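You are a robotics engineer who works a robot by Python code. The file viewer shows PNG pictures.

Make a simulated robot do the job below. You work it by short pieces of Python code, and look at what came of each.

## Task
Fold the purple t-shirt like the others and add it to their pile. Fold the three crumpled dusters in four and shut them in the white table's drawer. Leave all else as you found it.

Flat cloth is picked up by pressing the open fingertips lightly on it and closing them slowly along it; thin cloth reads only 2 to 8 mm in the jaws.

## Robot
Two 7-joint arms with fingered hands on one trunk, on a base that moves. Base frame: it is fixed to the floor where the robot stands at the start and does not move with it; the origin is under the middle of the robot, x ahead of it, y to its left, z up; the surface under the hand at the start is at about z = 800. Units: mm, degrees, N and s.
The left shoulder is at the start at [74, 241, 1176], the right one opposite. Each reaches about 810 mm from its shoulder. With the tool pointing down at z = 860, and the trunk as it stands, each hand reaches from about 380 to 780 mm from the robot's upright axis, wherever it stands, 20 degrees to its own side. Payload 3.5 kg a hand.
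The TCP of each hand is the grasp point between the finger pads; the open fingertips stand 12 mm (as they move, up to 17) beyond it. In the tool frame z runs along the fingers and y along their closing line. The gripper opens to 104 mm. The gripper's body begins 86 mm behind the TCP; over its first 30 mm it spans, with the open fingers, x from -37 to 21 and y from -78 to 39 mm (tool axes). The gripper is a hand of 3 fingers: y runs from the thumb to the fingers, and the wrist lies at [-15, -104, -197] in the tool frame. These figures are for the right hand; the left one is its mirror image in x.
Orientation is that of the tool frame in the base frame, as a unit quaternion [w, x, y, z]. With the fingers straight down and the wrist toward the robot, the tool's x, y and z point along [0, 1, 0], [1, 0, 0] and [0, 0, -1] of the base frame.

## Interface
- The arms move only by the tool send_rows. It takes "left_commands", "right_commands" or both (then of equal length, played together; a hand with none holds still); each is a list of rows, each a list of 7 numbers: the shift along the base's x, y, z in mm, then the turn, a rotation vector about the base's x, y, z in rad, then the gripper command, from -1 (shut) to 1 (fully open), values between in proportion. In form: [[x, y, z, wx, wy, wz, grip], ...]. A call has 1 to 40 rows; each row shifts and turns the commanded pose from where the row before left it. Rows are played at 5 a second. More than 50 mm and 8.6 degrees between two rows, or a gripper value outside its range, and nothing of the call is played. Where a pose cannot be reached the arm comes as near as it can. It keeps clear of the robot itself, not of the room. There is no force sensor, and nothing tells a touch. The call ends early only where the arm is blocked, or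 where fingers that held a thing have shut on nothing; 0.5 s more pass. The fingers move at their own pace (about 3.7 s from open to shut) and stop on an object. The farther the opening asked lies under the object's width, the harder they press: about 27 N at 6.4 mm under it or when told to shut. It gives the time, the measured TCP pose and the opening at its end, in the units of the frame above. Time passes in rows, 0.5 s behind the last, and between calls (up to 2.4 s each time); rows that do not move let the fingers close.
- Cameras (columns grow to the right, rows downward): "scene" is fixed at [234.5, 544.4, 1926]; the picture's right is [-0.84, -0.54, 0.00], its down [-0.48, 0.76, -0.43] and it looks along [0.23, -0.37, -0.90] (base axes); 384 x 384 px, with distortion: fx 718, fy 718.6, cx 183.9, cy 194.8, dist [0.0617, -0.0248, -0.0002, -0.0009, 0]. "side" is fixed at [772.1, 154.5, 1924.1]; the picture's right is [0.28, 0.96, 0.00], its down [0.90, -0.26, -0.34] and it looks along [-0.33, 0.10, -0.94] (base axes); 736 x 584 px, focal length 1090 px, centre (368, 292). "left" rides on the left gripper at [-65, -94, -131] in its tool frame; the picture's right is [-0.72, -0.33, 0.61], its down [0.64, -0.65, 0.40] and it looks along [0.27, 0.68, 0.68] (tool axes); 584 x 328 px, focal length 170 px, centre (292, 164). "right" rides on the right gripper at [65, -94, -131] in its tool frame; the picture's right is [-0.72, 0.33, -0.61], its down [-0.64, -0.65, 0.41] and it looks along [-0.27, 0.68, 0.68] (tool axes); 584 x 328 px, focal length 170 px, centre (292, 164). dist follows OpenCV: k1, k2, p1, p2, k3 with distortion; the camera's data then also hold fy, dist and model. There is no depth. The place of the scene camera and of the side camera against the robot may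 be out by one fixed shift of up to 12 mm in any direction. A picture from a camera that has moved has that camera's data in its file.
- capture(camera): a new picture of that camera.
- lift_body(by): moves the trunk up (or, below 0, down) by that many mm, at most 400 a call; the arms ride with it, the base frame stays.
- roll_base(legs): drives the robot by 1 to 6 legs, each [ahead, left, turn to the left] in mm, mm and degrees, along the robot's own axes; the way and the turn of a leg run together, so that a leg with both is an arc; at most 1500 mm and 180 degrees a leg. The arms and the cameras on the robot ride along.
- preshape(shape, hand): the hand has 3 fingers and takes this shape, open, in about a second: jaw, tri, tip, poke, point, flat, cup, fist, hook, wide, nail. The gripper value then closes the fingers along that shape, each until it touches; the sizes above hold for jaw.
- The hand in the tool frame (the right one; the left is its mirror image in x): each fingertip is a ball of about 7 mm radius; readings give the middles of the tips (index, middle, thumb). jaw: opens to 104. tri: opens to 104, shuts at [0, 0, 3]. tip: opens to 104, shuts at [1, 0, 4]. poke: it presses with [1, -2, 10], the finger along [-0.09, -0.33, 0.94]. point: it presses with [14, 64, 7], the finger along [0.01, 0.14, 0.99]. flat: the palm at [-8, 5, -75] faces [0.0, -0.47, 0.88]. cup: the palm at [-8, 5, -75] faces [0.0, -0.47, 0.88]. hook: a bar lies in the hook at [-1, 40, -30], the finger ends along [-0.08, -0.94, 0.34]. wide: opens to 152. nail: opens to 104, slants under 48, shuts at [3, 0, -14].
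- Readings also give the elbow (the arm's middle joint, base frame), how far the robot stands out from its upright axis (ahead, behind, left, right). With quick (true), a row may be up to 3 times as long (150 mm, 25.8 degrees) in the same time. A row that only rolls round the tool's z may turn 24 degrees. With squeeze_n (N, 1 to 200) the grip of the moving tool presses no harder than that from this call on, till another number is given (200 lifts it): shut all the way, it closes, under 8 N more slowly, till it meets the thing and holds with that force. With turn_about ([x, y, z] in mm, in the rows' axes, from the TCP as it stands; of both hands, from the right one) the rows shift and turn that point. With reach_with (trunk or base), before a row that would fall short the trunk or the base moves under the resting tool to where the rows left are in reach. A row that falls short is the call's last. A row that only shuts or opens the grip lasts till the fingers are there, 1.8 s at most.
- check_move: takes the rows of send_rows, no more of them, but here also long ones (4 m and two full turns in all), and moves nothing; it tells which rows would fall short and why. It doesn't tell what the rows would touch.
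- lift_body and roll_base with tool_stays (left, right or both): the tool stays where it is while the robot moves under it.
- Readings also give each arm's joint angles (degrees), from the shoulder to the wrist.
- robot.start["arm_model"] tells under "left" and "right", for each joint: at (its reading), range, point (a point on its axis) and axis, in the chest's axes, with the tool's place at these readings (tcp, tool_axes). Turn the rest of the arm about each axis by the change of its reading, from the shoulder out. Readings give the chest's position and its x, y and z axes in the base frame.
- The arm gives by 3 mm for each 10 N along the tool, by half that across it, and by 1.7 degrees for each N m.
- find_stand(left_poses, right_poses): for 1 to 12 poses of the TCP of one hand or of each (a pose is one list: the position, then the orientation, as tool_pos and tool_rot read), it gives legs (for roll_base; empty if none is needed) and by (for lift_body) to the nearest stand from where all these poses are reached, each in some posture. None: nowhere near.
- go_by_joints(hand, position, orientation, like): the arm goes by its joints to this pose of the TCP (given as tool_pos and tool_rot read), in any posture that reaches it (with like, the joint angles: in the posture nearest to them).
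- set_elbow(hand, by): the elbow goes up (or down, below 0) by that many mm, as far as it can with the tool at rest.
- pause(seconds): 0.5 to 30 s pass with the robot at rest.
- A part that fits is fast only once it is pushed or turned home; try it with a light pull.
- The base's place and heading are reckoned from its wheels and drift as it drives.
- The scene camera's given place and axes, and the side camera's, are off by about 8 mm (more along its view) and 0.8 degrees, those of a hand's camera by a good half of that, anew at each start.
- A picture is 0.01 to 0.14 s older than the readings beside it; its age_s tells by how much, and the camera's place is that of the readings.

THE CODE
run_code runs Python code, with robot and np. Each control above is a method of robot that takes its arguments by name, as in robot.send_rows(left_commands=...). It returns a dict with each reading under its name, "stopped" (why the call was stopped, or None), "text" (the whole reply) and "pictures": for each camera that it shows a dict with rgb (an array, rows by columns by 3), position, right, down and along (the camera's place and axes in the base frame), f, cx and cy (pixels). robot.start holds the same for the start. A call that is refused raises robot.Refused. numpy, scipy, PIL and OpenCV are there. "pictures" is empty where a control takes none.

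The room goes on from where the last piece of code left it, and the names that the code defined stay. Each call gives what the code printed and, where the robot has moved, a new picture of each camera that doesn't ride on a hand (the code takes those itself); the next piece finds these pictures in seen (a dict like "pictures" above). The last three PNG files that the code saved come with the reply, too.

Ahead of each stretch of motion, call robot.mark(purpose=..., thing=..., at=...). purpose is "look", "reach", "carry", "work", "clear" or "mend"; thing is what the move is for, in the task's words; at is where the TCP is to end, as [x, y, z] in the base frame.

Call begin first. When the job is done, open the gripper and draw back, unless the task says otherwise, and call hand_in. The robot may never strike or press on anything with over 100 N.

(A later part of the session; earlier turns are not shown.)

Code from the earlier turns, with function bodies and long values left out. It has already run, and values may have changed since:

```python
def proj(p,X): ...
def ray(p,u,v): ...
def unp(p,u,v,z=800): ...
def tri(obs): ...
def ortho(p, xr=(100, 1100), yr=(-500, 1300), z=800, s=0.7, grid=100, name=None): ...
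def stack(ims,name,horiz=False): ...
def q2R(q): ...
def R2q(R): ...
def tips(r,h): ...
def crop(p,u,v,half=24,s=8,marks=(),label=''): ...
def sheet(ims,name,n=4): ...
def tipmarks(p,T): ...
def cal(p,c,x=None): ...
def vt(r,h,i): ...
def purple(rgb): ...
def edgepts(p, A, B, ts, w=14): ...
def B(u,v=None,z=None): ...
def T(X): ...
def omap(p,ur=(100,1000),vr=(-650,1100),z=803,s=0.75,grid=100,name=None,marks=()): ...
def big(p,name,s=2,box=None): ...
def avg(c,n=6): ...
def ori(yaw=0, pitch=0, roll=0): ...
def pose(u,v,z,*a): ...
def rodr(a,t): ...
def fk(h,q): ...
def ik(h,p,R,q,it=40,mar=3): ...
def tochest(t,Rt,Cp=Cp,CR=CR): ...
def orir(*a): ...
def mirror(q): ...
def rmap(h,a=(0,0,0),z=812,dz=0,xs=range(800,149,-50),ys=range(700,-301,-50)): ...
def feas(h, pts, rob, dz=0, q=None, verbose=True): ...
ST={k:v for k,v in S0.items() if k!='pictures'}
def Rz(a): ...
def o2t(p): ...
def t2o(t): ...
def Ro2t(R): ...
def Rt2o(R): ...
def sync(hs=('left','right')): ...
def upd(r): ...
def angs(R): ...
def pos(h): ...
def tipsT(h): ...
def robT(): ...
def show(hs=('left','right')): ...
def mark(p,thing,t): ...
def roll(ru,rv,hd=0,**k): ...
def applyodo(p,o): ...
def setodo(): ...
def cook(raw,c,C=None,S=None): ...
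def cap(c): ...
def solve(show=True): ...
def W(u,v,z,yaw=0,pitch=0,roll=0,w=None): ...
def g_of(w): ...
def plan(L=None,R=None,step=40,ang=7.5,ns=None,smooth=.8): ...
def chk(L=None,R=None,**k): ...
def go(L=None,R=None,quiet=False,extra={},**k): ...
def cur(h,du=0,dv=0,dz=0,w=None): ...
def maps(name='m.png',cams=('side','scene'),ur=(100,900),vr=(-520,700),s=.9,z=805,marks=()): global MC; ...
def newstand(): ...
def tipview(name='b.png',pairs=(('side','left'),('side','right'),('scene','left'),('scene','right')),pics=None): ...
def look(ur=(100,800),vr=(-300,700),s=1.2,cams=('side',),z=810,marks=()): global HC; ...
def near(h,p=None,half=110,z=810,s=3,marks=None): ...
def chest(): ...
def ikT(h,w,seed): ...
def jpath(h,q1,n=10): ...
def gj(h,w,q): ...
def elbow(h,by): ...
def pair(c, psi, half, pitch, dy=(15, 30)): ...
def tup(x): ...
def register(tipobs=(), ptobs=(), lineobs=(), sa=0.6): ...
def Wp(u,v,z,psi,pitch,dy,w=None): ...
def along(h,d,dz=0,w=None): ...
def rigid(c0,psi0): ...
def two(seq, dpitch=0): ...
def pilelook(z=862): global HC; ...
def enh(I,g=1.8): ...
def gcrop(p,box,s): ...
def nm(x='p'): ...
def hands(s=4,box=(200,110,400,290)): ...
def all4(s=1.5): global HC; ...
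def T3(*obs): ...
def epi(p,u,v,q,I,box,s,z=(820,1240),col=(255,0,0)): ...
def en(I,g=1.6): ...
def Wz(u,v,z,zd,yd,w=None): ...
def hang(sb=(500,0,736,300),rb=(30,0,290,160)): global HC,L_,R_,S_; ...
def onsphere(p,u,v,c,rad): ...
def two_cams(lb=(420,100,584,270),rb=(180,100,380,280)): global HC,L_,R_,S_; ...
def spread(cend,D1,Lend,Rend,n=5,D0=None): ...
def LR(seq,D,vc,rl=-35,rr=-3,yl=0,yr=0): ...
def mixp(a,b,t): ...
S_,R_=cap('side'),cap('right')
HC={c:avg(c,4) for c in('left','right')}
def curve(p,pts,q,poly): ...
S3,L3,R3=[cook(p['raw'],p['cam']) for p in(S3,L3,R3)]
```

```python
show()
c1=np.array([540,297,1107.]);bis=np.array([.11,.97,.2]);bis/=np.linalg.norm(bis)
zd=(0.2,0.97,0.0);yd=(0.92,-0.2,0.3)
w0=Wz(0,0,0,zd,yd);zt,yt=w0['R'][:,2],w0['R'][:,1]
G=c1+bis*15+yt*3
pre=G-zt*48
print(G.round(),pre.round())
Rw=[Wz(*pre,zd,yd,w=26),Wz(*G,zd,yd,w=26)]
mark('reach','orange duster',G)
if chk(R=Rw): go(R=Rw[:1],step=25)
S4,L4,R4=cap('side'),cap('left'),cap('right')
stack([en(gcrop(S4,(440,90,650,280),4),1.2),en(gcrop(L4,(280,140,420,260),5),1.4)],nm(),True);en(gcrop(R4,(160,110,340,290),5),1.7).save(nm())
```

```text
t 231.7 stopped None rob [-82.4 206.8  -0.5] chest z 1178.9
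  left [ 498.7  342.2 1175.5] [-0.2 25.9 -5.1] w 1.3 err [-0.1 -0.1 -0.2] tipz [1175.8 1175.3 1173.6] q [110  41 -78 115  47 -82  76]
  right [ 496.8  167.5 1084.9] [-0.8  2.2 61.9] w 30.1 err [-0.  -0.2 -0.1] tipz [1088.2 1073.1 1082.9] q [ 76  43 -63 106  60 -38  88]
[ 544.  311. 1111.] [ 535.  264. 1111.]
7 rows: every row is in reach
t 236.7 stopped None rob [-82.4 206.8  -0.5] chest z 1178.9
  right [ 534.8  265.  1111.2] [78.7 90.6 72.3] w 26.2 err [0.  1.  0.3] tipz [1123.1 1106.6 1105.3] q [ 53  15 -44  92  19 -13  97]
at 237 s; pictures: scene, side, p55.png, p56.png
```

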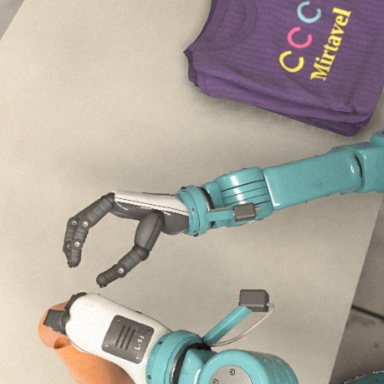

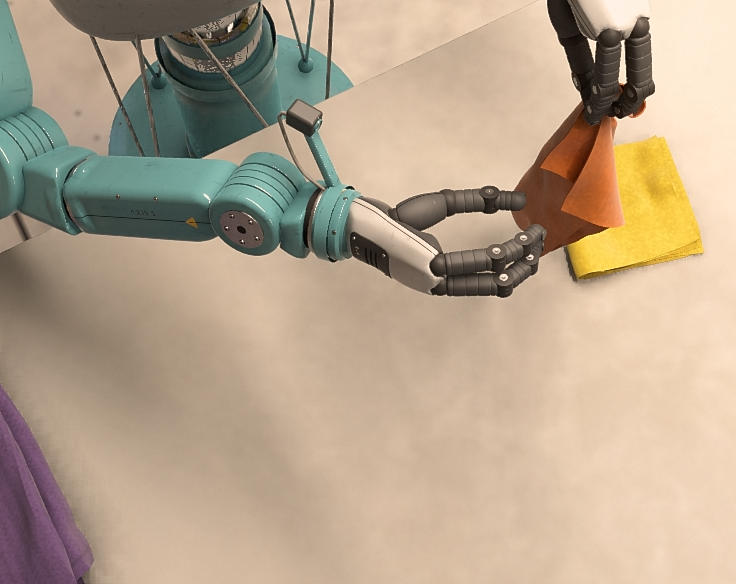

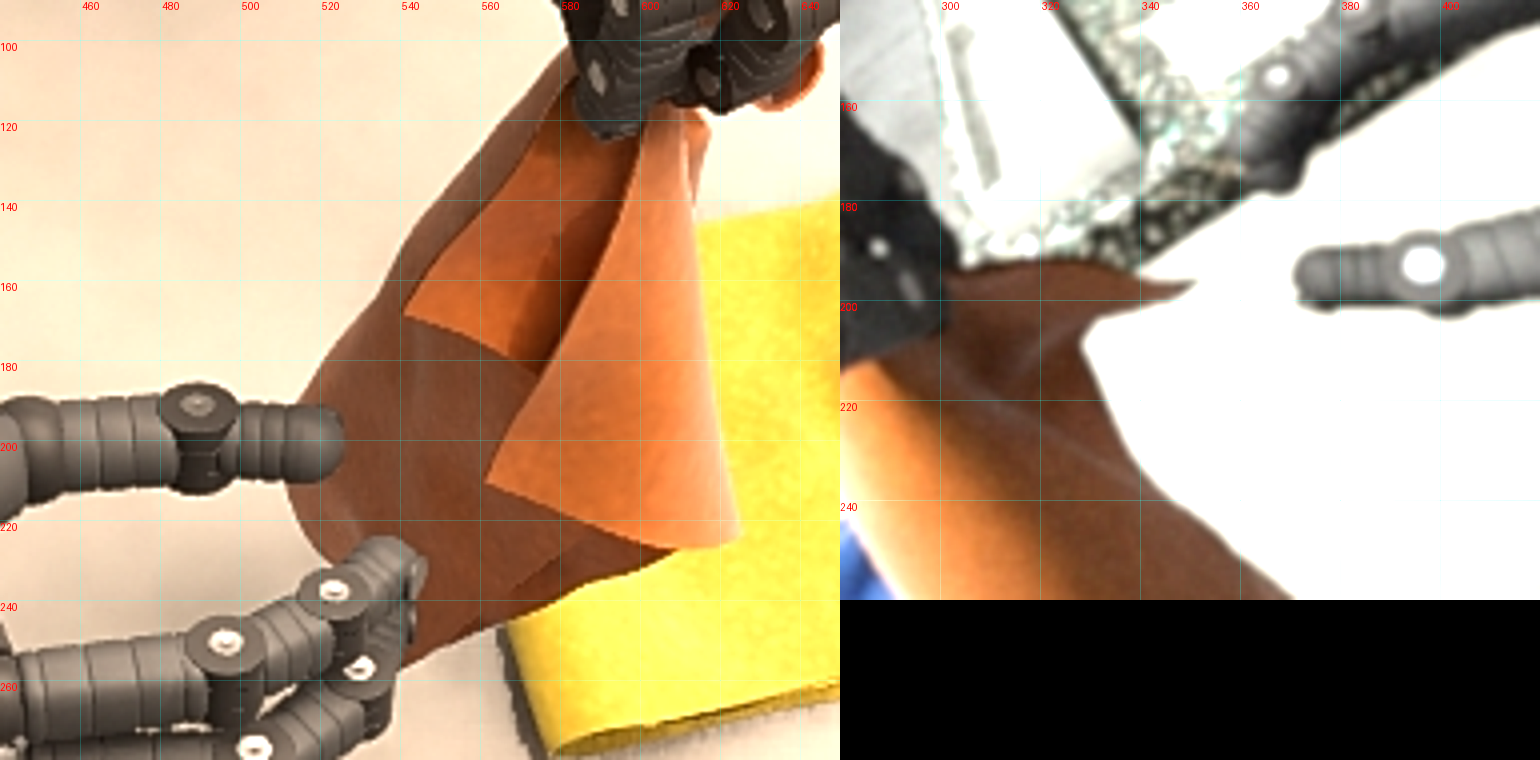

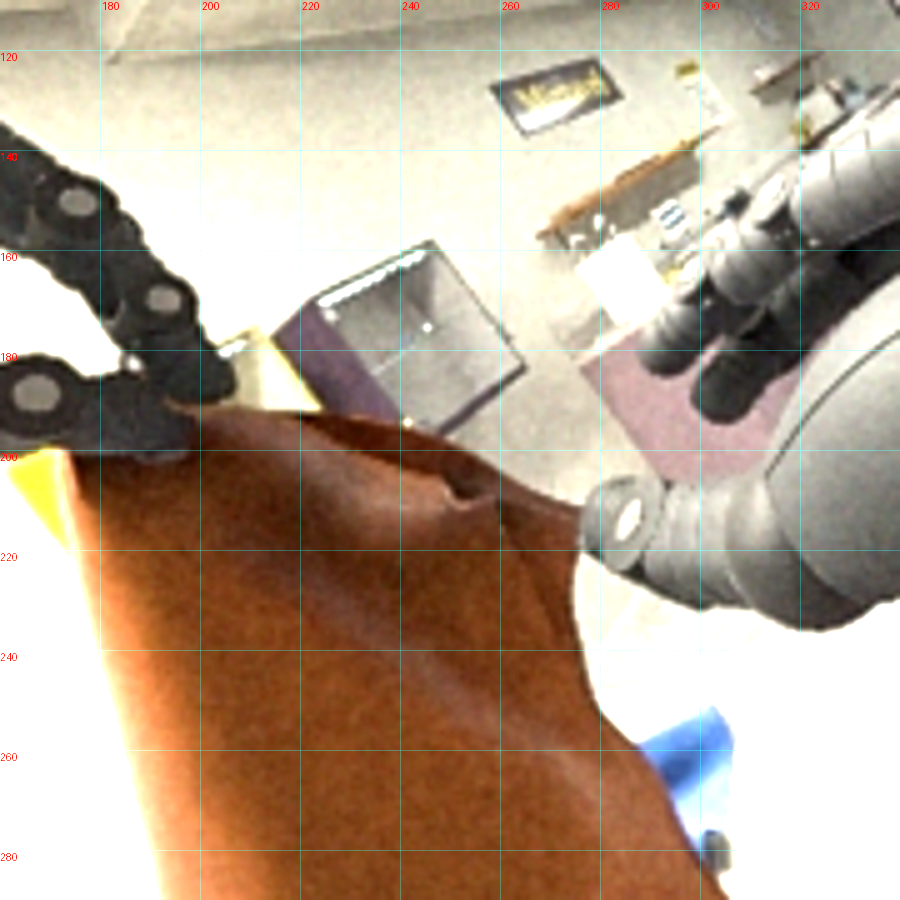

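```python
G2=G+zt*2
go(R=[Wz(*G2,zd,yd,w=26),Wz(*G2,zd,yd,w=0),Wz(*G2,zd,yd,w=0)],step=14,ns=[0,5,3],smooth=0)
S4,L4,R4=cap('side'),cap('left'),cap('right')
stack([en(gcrop(S4,(480,90,650,260),4),1.2),en(gcrop(L4,(280,150,400,260),5),1.3)],nm(),True);en(gcrop(R4,(200,130,350,280),5),1.7).save(nm())
```

```text
t 241.0 stopped None rob [-82.4 206.8  -0.5] chest z 1178.9
  right [ 544.9  314.6 1110.8] [78.7 90.6 72.3] w 4.8 err [-0.   1.6 -0.1] tipz [1119.4 1102.8 1109.2] q [ 54   5 -44  84  16 -13  95]
at 241 s; pictures: scene, side, p57.png, p58.png
```

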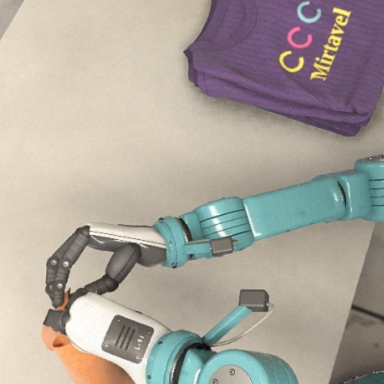

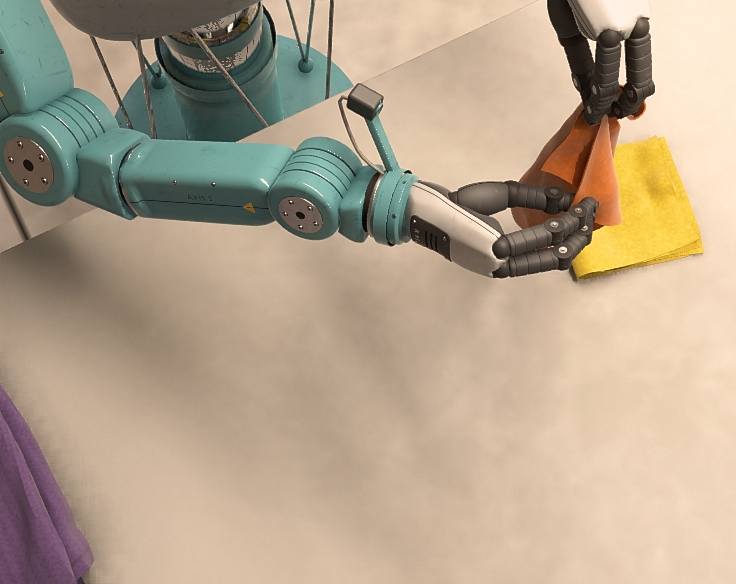

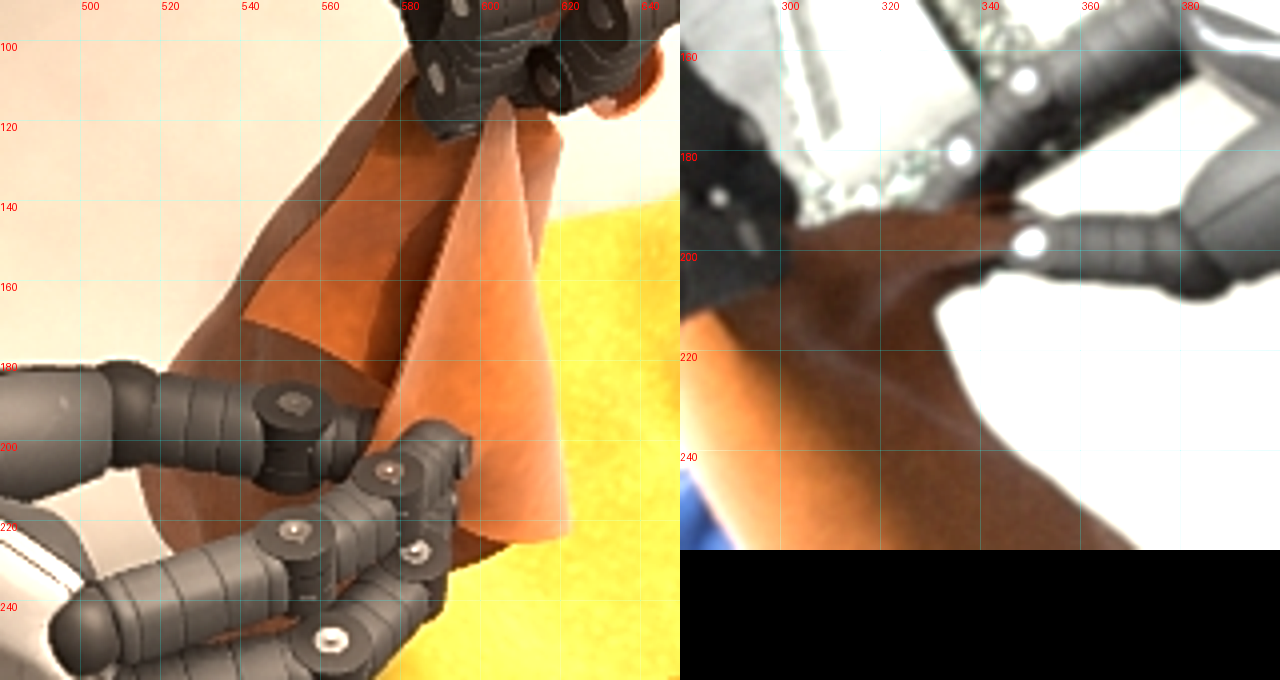

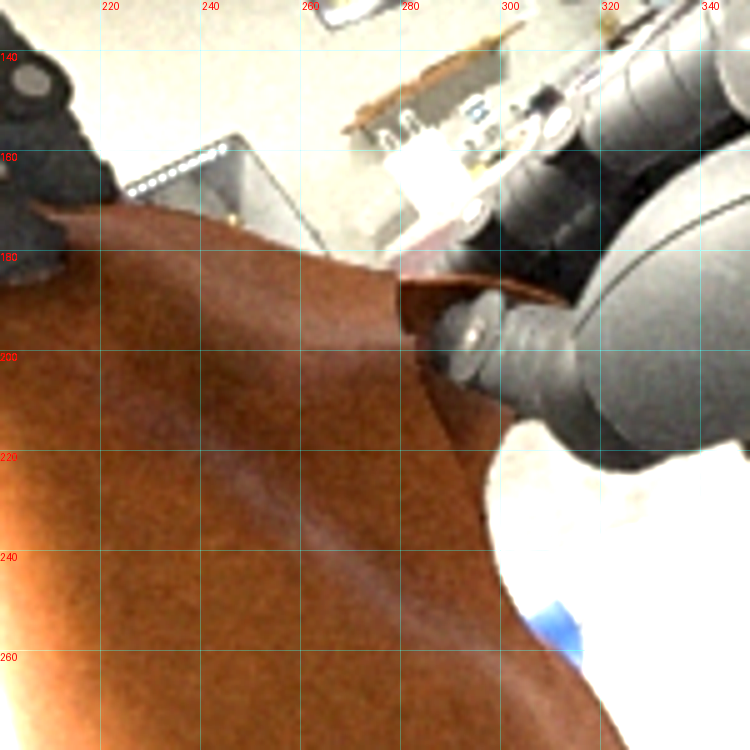

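```python
def rl(u,v,z,r,f=0.2,w=None):
    r=np.radians(r);return Wz(u,v,z,(f,np.sin(r),-np.cos(r)),(1,-f*np.sin(r),f*np.cos(r)),w)
Lw=[cur('left',0,0,0,w=22),W(490,425,1190,0,22,-25,w=28),rl(495,420,1085,-50,0.12,w=30),rl(500,335,975,-65,0.0,w=30)]
Rw=[cur('right',0,0,6),rl(532,262,1165,58,0.22),rl(512,192,1208,8,0.25),rl(500,146,1215,-42,0.25)]
mark('work','orange duster',(500,146,1215))
k=dict(step=40,ns=[4,0,0,0],ang=8)
if chk(L=Lw,R=Rw,**k):
    go(L=Lw,R=Rw,**k);upd(robot.pause(seconds=1.5))
    HC={c:cap(c) for c in('left','right','side','scene')};S_,L_,R_=HC['side'],HC['left'],HC['right']
    stack([big(L_,None,1.5),big(R_,None,1.5)],nm('a'))
```

```text
23 rows: every row is in reach
t 247.4 stopped None rob [-82.4 206.8  -0.5] chest z 1179.3
  left [500.3 335.6 975.3] [  0.3  -0.1 -65.1] w 29.4 err [0.3 0.6 0.3] tipz [978.7 962.8 974.3] q [ 66  54 -70  96 105 -18  38]
  right [ 500.1  147.5 1215. ] [  0.   13.9 -41.6] w 0.3 err [0.1 1.5 0. ] tipz [1208.9 1221.7 1215.8] q [ 124    2  -90   77   52 -106   42]
at 250 s; pictures: scene, side, a59.png
```

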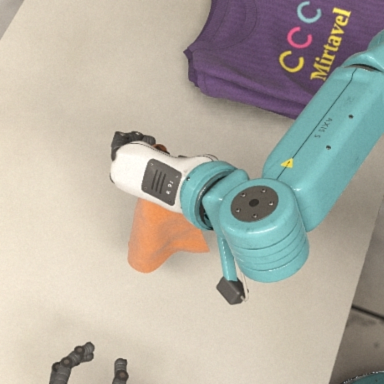

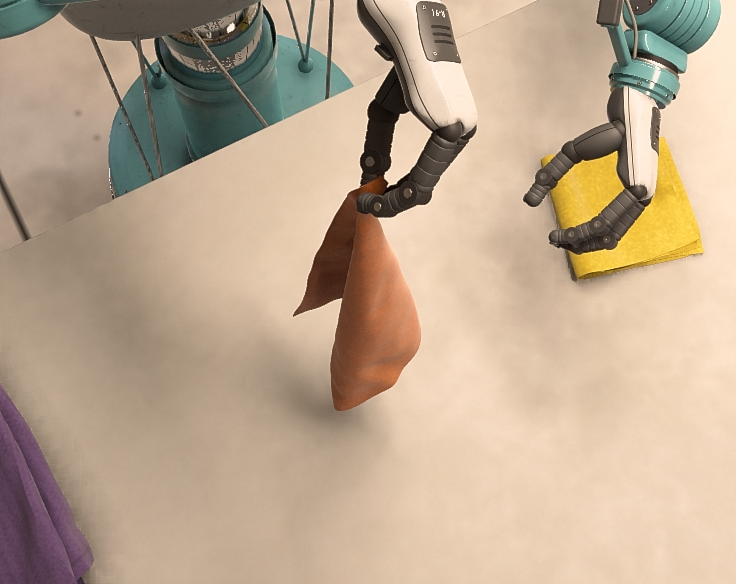

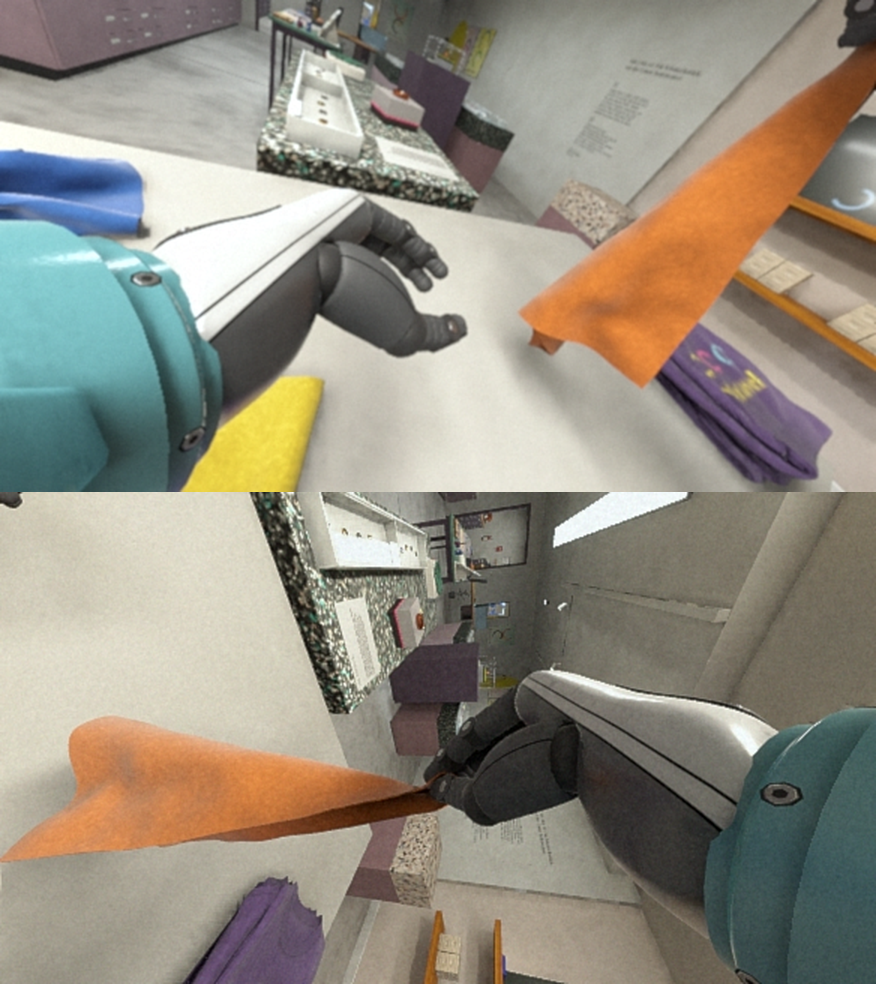

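```python
HC={c:cap(c) for c in('left','right','side','scene')};S_,L_,R_,C_=HC['side'],HC['left'],HC['right'],HC['scene']
stack([en(gcrop(S_,(270,160,450,430),3.4),1.3),en(gcrop(L_,(320,20,584,280),3.5),1.1)],nm(),True)
stack([en(gcrop(R_,(0,130,310,270),3.4),1.15),en(gcrop(C_,(100,120,230,290),4),1.1)],nm(),True)
```

```text
at 252 s; pictures: p60.png, p61.png
```

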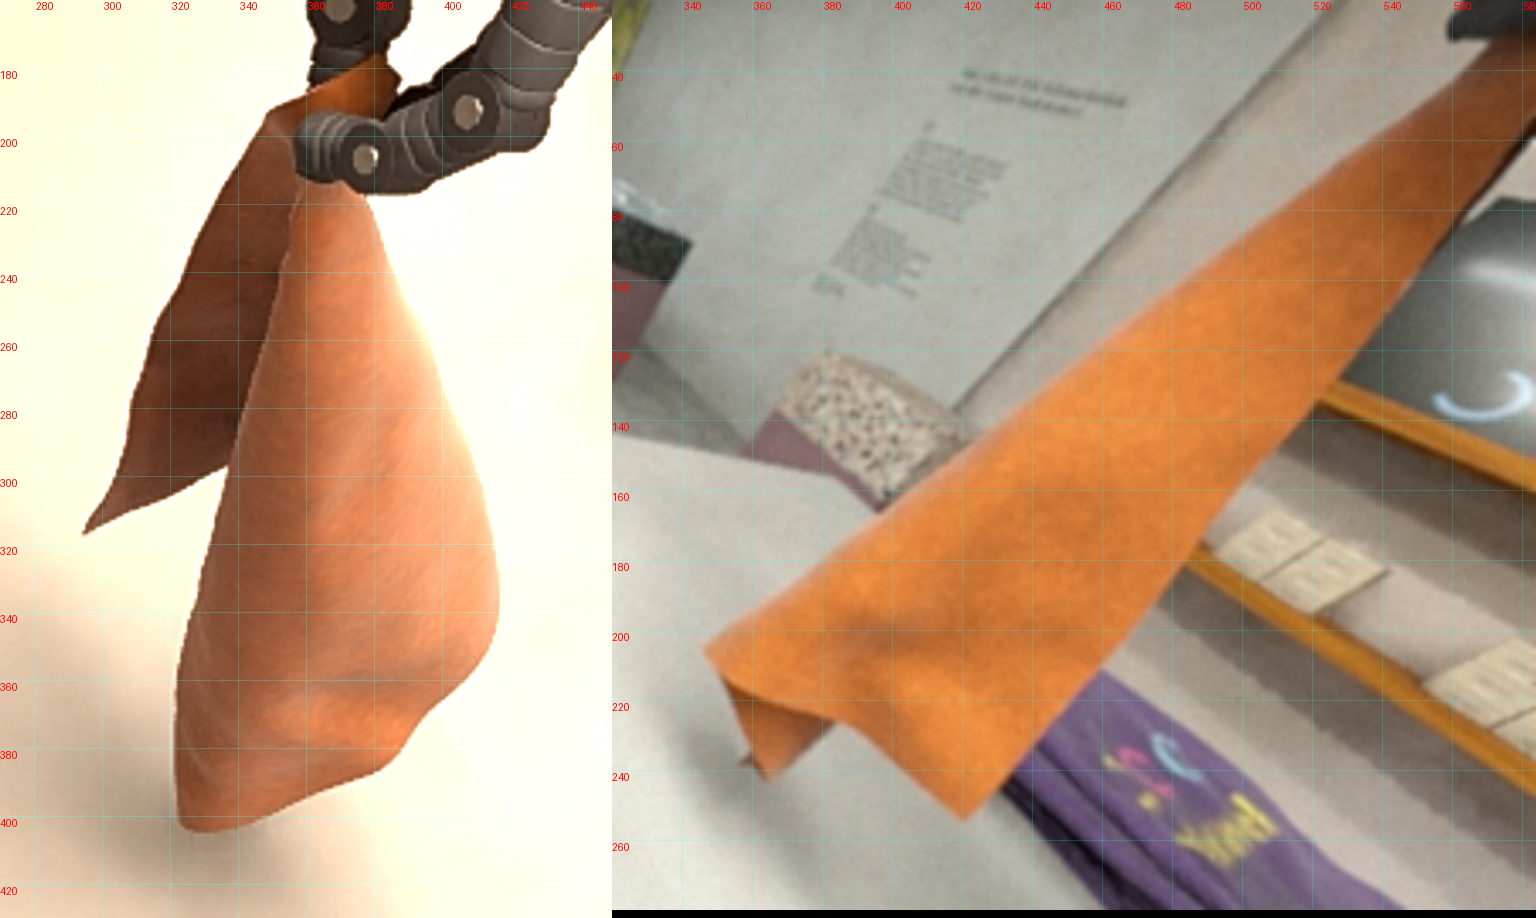

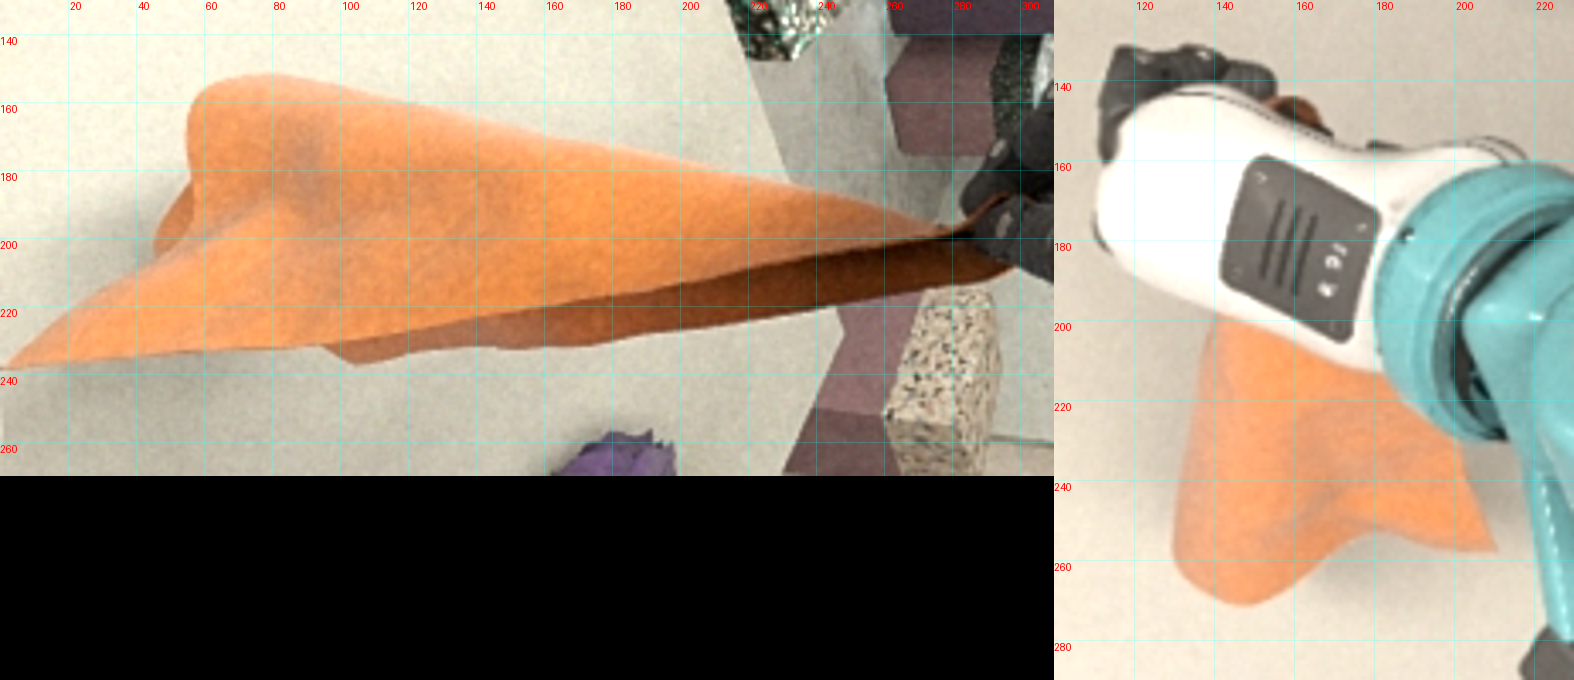

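```python
c2=T3((L_,420.5,254.5),(C_,210.7,257.7),(R_,-1,238.5));print(np.linalg.norm(c2-pos('right')))
c3=T3((S_,294,317),(R_,105,237));print(np.linalg.norm(c3-pos('right')))
print('top hem');curve(L_,[(440,231),(460,207.5),(490,171),(520,135)],C_,[(210.7,257.7),(205,243),(201,232),(190,203),(175,160)])
curve(L_,[(440,231),(460,207.5),(490,171),(520,135)],R_,[(-1,238.5),(40,234),(95,231),(160,220),(220,208),(280,198)])
print('low hem');curve(L_,[(410,244),(400,235),(386,226),(370,222),(355,214),(346,205)],C_,[(210.7,257.7),(200,257),(190,255),(180,253),(170,258),(160,268),(148,271),(135,267),(130,258)])
print(pos('right'),pos('left'))
```

```text
[(420.5, 254.5), (210.7, 257.7), (-1, 238.5)] [422. 143. 945.] [1.2 3.6 3.7] dist to left TCP 210.0
280.9254388666911
[(294, 317), (105, 237)] [468.  81. 952.] [1.4 1.4] dist to left TCP 258.0
272.83083700279434
top hem
(440, 231) [435.1 133.9 985.6] 0.0 204.3 241.1
(460, 207.5) [ 444.5  132.2 1025. ] 0.0 199.1 227.0
(490, 171) [ 458.   129.2 1077.2] 0.1 191.1 206.0
(520, 135) [ 468.9  126.7 1121.5] 0.1 184.3 186.7
(440, 231) [433.8 144.5 989.5] 0.1 51.4 233.4
(460, 207.5) [ 443.3  140.4 1026.9] 0.0 95.0 231.0
(490, 171) [ 455.3  144.3 1078.3] 0.2 146.6 222.3
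(520, 135) [ 463.9  149.8 1119.7] 0.0 186.9 214.6
low hem
(410, 244) [439.9 143.8 943.5] 0.0 197.9 256.6
(400, 235) [455.8 145.4 940.9] 0.0 187.2 254.4
(386, 226) [474.8 154.6 936.4] 0.0 172.8 256.6
(370, 222) [487.7 176.3 930.3] 0.1 159.2 268.2
(355, 214) [511.2 183.1 919.4] 0.1 142.6 269.3
(346, 205) [539.8 169.5 904.5] 1.5 130.0 258.0
[ 500.13177647  147.51754258 1215.        ] [500.18793413 335.56396463 975.3       ]
at 252 s; pictures: none, as the robot has not moved
```

```python
curve(S_,[(305,311),(320,305),(336,297)],R_,[(105,237),(95,231),(80,225),(60,215)])
print(np.round(np.degrees([j['range'] for j in robot.start['arm_model']['left']['joints']]) if False else 0))
print(str(robot.start['arm_model']['left'])[:900])
def LG(p,psi,t,w=30):
    a,t=np.radians(psi),np.radians(t);return Wz(*p,(np.sin(a)*np.cos(t),-np.cos(a)*np.cos(t),-np.sin(t)),(np.cos(a),np.sin(a),0),w)
q0=ST['left_joint angles']
for P_ in[(437,143,955),(500,160,955),(500,220,955)]:
  for psi in(40,55,70):
    for t in(0,25):
        q,e=ikT('left',LG(P_,psi,t),q0);print(P_,psi,t,round(e,1),np.degrees(q).round())
```

```text
(305, 311) [467.   91.5 954.4] 0.0 99.8 233.9
(320, 305) [465.2 107.6 945.2] 0.1 84.1 226.7
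(336, 297) [462.9 125.8 937.5] 0.0 66.2 218.1
0
{'at': [-42.12, 49.92, 52.95, 143.21, 59.66, -70.99, 18.75], 'range': [[-66.0, 170.0], [-23.0, 147.0], [-147.0, 147.0], [2.0, 144.0], [-164.0, 164.0], [-115.0, 115.0], [-172.0, 172.0]], 'point': [[20.0, 173.5, 0.0], [20.0, 240.5, 0.0], [-19.1, 309.7, -43.2], [-85.6, 486.0, -142.6], [3.1, 483.9, -113.1], [165.7, 426.1, -35.1], [205.0, 426.1, -73.6]], 'axis': [[0.0, -1.0, 0.0], [0.7417, 0.0, -0.6707], [0.4319, -0.7651, 0.4776], [0.2827, -0.388, -0.8772], [-0.8588, 0.305, -0.4117], [-0.226, -0.9466, -0.2299], [-0.7144, 0.0006, 0.6997]], 'slides': [False, False, False, False, False, False, False], 'tcp': [298.5, 410.9, -214.5], 'tool_axes': [[0.0011, 1.0, 0.0003], [0.9888, -0.0011, 0.1495], [0.1495, 0.0001, -0.9888]]}
(437, 143, 955) 40 0 0.0 [ 39.  14. -73. 104. 128.  63. -10.]
(437, 143, 955) 40 25 0.4 [ 37.   7. -60. 113. -27. -77. 128.]
(437, 143, 955) 55 0 0.0 [ 54.   6. -92.  97. 136.  94.   1.]
(437, 143, 955) 55 25 0.0 [ 48.   2. -73. 105. -31. -97. 145.]
(437, 143, 955) 70 0 0.2 [ 55.  -5. -93.  84. 138. 109.   2.]
(437, 143, 955) 70 25 0.0 [  47.   -9.  -72.   93.  -39. -108.  149.]
(500, 160, 955) 40 0 0.0 [ 46.  15. -71.  95. 132.  57.  -4.]
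(500, 160, 955) 40 25 0.0 [ 45.  10. -58. 103. -19. -69. 131.]
(500, 160, 955) 55 0 0.0 [ 61.   8. -92.  89. 142.  86.   7.]
(500, 160, 955) 55 25 0.0 [ 50.   3. -66.  97. -27. -87. 143.]
(500, 160, 955) 70 0 0.2 [  70.   -5. -104.   77.  158.  105.   17.]
(500, 160, 955) 70 25 0.4 [ 51.  -7. -67.  85. -34. -99. 150.]
(500, 220, 955) 40 0 0.0 [ 53.  28. -81. 102. 136.  60.   5.]
(500, 220, 955) 40 25 0.0 [ 46.  22. -58. 111. -14. -68. 133.]
(500, 220, 955) 55 0 0.3 [  72.   17. -106.   98.  151.   92.   18.]
(500, 220, 955) 55 25 0.0 [ 43.  11. -58. 106. -27. -83. 137.]
(500, 220, 955) 70 0 0.0 [  73.    6. -106.   89.  159.  107.   19.]
(500, 220, 955) 70 25 0.1 [ 45.   1. -60.  97. -37. -96. 143.]
at 252 s; pictures: none, as the robot has not moved
```

```python
G=np.array([439,143,957.])
Lw=[LG((445,265,966),20,12,w=34),LG((408,180,958),42,2,w=36),LG((403,150,957),50,0,w=36),LG(G,50,0,w=36)]
mark('reach','orange duster',G)
if chk(L=Lw,step=30):
    go(L=Lw[:3],step=30)
    HC={c:cap(c) for c in('left','right','side','scene')};S_,L_,R_,C_=HC['side'],HC['left'],HC['right'],HC['scene']
    stack([en(gcrop(L_,(220,80,420,280),4),1.1),en(gcrop(C_,(150,200,290,330),5),1.1)],nm(),True)
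    print(ST['left_elbow'],tipsT('left').round())
```

```text
12 rows: every row is in reach
t 256.0 stopped None rob [-82.4 206.8  -0.5] chest z 1178.9
  left [403.7 150.4 957.5] [-89.7 139.8 -89.8] w 35.5 err [0.7 0.4 0.5] tipz [963.4 946.7 957.6] q [ 16   1 -57 106 -71 -59 158]
[-40.0, 423.0, 879.0] [[422. 166. 963.]
 [423. 166. 947.]
 [389. 129. 958.]]
at 256 s; pictures: scene, side, p62.png
```

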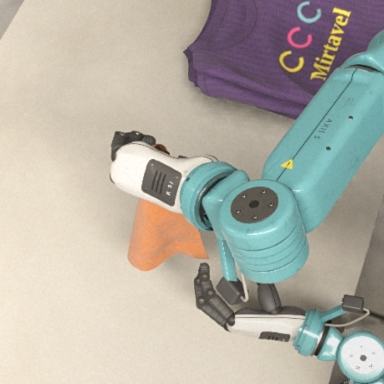

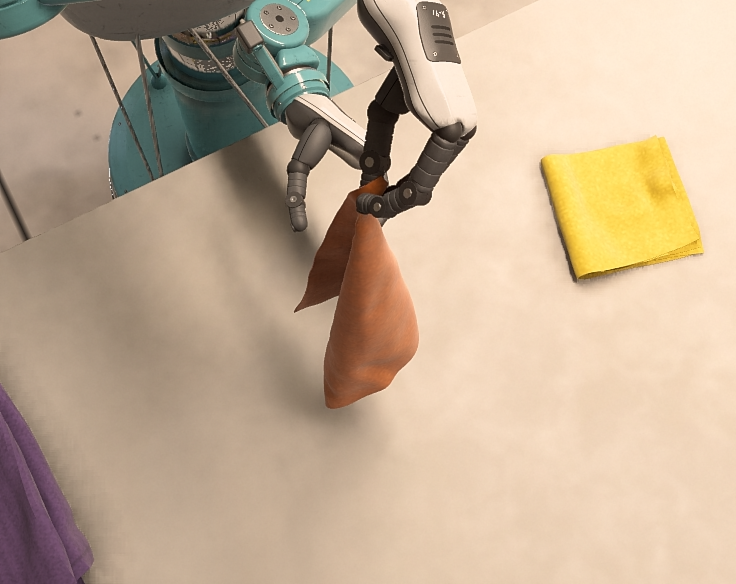

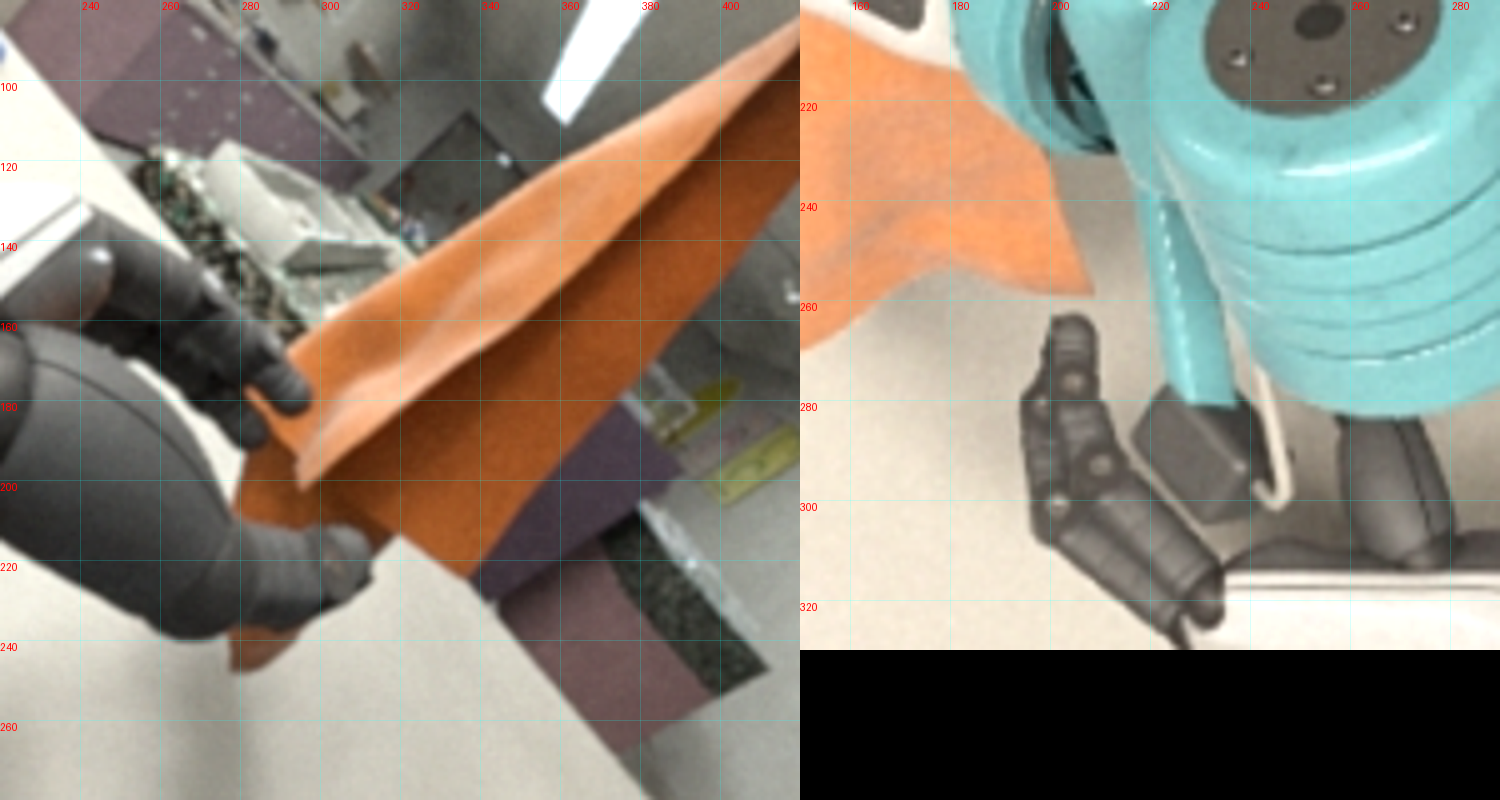

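```python
c2=T3((L_,295.5,202.5),(C_,208.5,258.7))
G=np.array([c2[0]+14,c2[1]-1,c2[2]+12]);print(G)
if np.linalg.norm(G-[439,143,957])<12:
    go(L=[LG(G,52,0,w=36),LG(G,52,0,w=0),LG(G,52,0,w=0)],step=12,ns=[0,7,3],smooth=0)
    HC={c:cap(c) for c in('left','right','side','scene')};S_,L_,R_,C_=HC['side'],HC['left'],HC['right'],HC['scene']
    stack([en(gcrop(L_,(220,110,380,270),5),1.2),en(gcrop(C_,(150,200,270,310),6),1.1)],nm(),True)
```

```text
[(295.5, 202.5), (208.5, 258.7)] [424. 144. 947.] [1.1 1.1] dist to left TCP 24.0
[438.0908651  142.64860565 958.91132237]
t 260.5 stopped None rob [-82.4 206.8  -0.5] chest z 1179.1
  left [438.7 143.5 959.4] [-88.7 140.8 -89.8] w 6.1 err [0.6 0.8 0.5] tipz [961.7 948.8 957.4] q [ 22  -2 -56  99 -69 -60 160]
at 261 s; pictures: scene, side, p63.png
```

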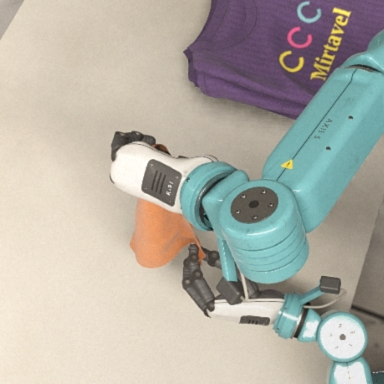

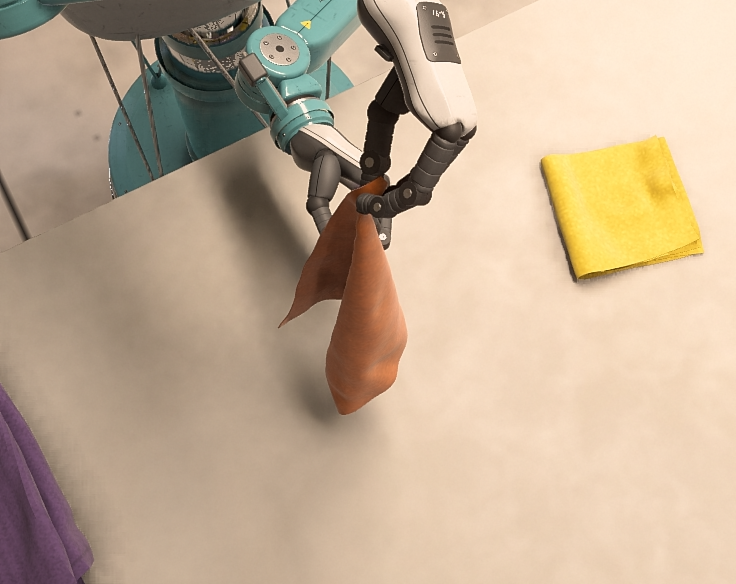

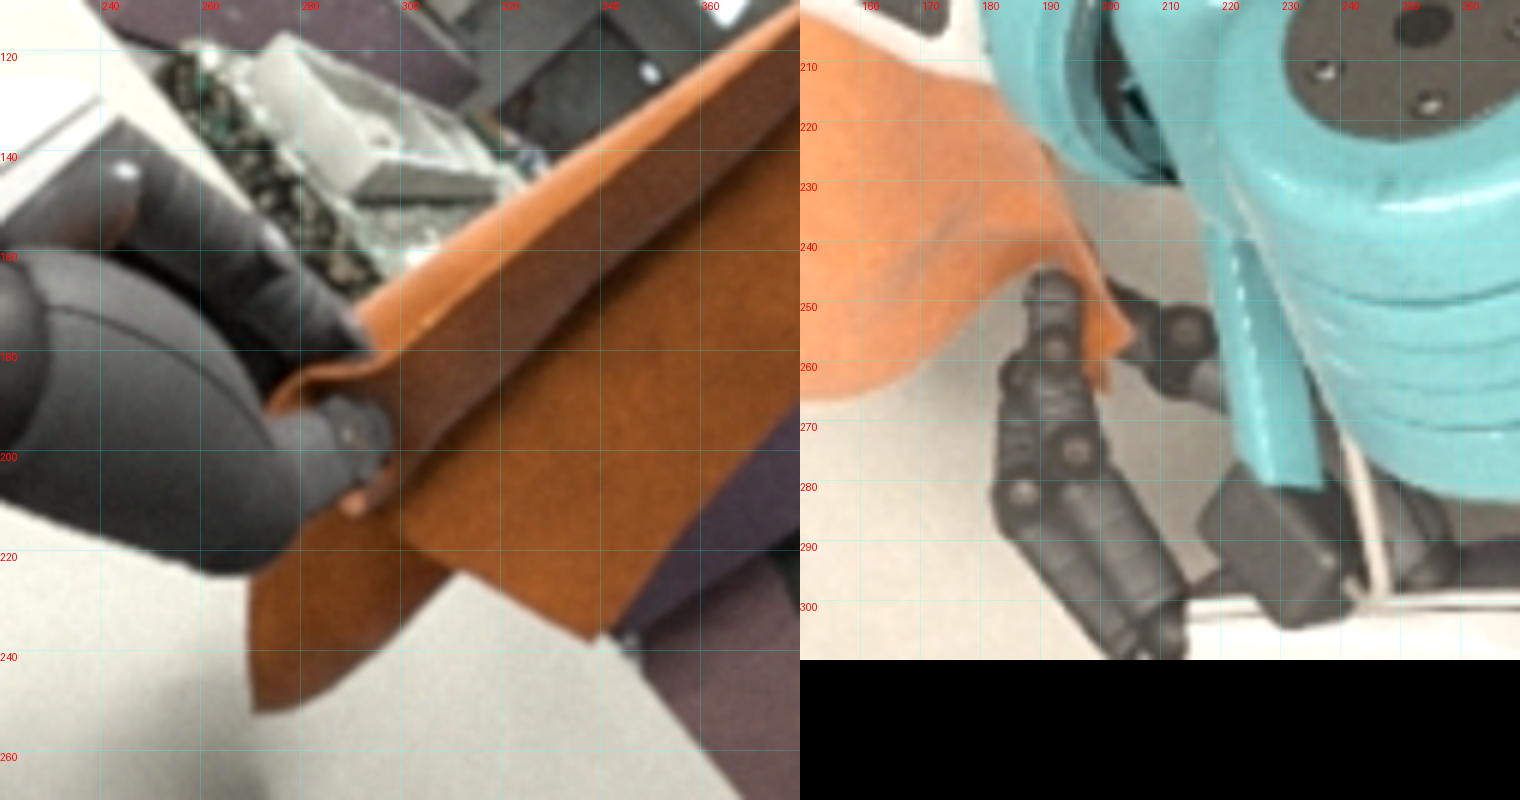

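```python
vc=205
Lw,Rw=spread((570,vc,1125),252,(0,20,-25),(0,22,25),n=5)
for a,b in zip(Lw,Rw):print(a['p'].round(),b['p'].round(),np.round(angs(a['R'])),np.round(angs(b['R'])))
mark('work','orange duster',(570,vc+126,1125))
if chk(L=Lw,R=Rw,step=30,ang=6.5):
    go(L=Lw,R=Rw,step=30,ang=6.5);upd(robot.pause(seconds=0.6));all4()
```

```text
[461. 194. 977.] [ 518.  118. 1212.] [ 13.  33. -77.] [ -1.  16. -29.]
[ 486.  241. 1004.] [ 533.   97. 1200.] [ 10.  30. -64.] [ -1.  17. -15.]
[ 513.  280. 1039.] [ 547.   82. 1180.] [  7.  27. -51.] [-1. 19. -2.]
[ 541.  310. 1080.] [ 559.   75. 1155.] [  4.  24. -38.] [-1. 20. 12.]
[ 570.  331. 1125.] [ 570.   79. 1125.] [ -0.  20. -25.] [ 0. 22. 25.]
15 rows: every row is in reach
t 264.7 stopped None rob [-82.4 206.8  -0.5] chest z 1179.7
  left [ 570.9  332.2 1125.2] [  0.1  19.8 -25.1] w 4.8 err [0.9 1.2 0.2] tipz [1127.  1121.3 1128.4] q [ 80  33 -48  98  41 -73  64]
  right [ 570.5   80.6 1124.8] [-0.1 22.1 25.1] w 0.0 err [ 0.5  1.6 -0.2] tipz [1125.9 1119.2 1122.5] q [ 94  40 -70  99  45 -62  78]
at 266 s; pictures: scene, side, a64.png
```

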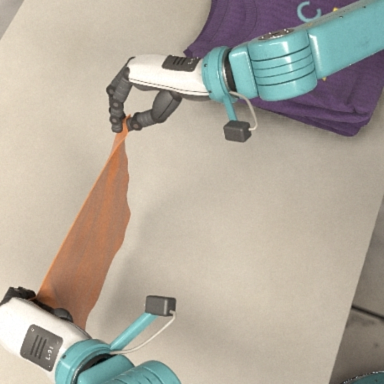

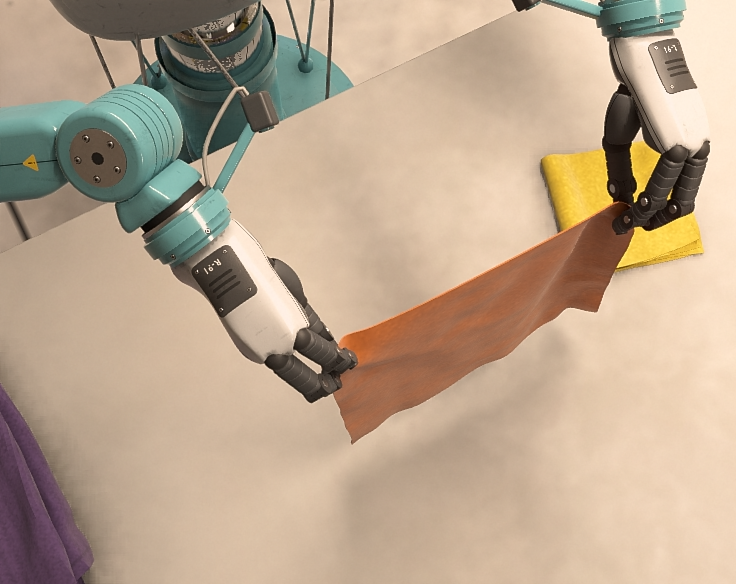

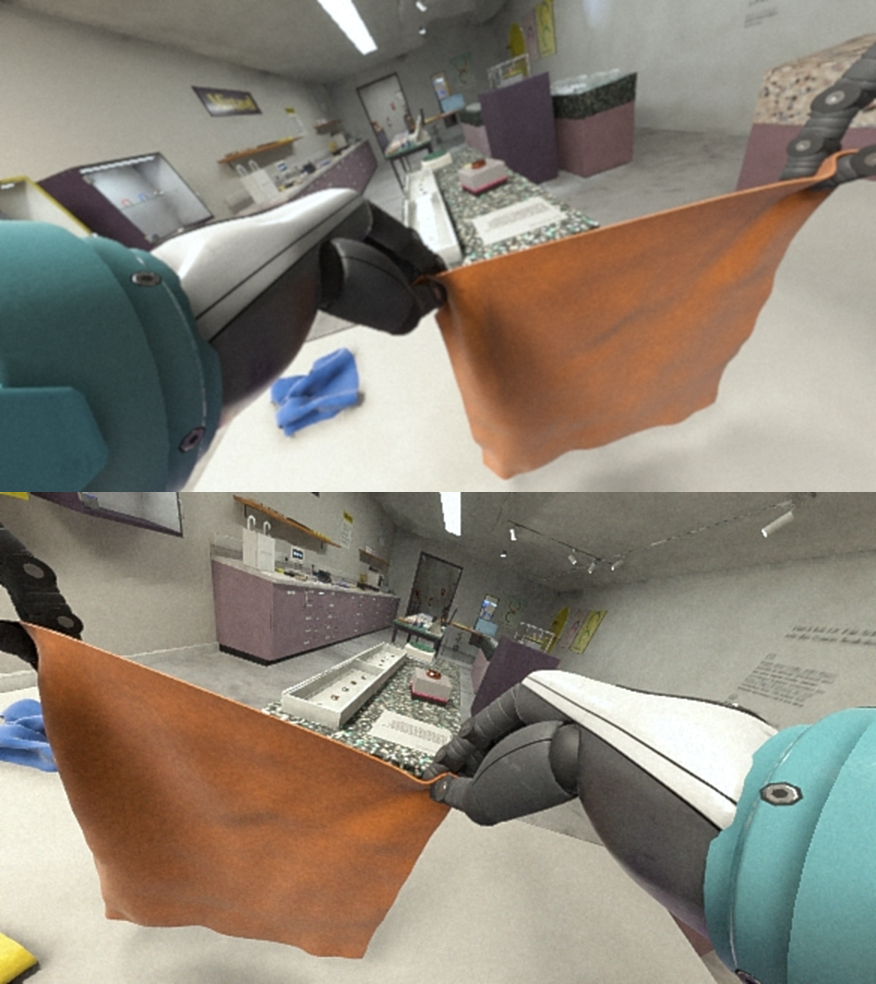

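```python
Lw,Rw=LR([(622,1105,24),(608,1065,22),(520,985,18),(410,900,12),(322,850,8)],252,vc,rl=-25,rr=22)
mark('work','orange duster',(322,vc+126,850))
if chk(L=Lw,R=Rw,step=30):
    go(L=Lw,R=Rw,step=30)
    S_=cap('side');omap(S_,ur=(250,650),vr=(0,450),z=803,s=2.5,grid=50,name=nm(),marks=[pos('left'),pos('right')]);all4()
```

```text
17 rows: every row is in reach
t 270.1 stopped None rob [-82.4 206.8  -0.5] chest z 1178.4
  left [322.1 331.4 850.4] [  0.1   8.2 -24.8] w 1.9 err [0.1 0.4 0.4] tipz [851.3 843.9 853.5] q [ 31  54 -59 138   6 -64  89]
  right [321.7  80.1 850. ] [ 0.1 10.3 22.1] w 0.0 err [-0.4  1.1  0. ] tipz [849.9 844.  847.9] q [ 55  57 -86 138   0 -67 104]
at 270 s; pictures: scene, side, p65.png, a66.png
```

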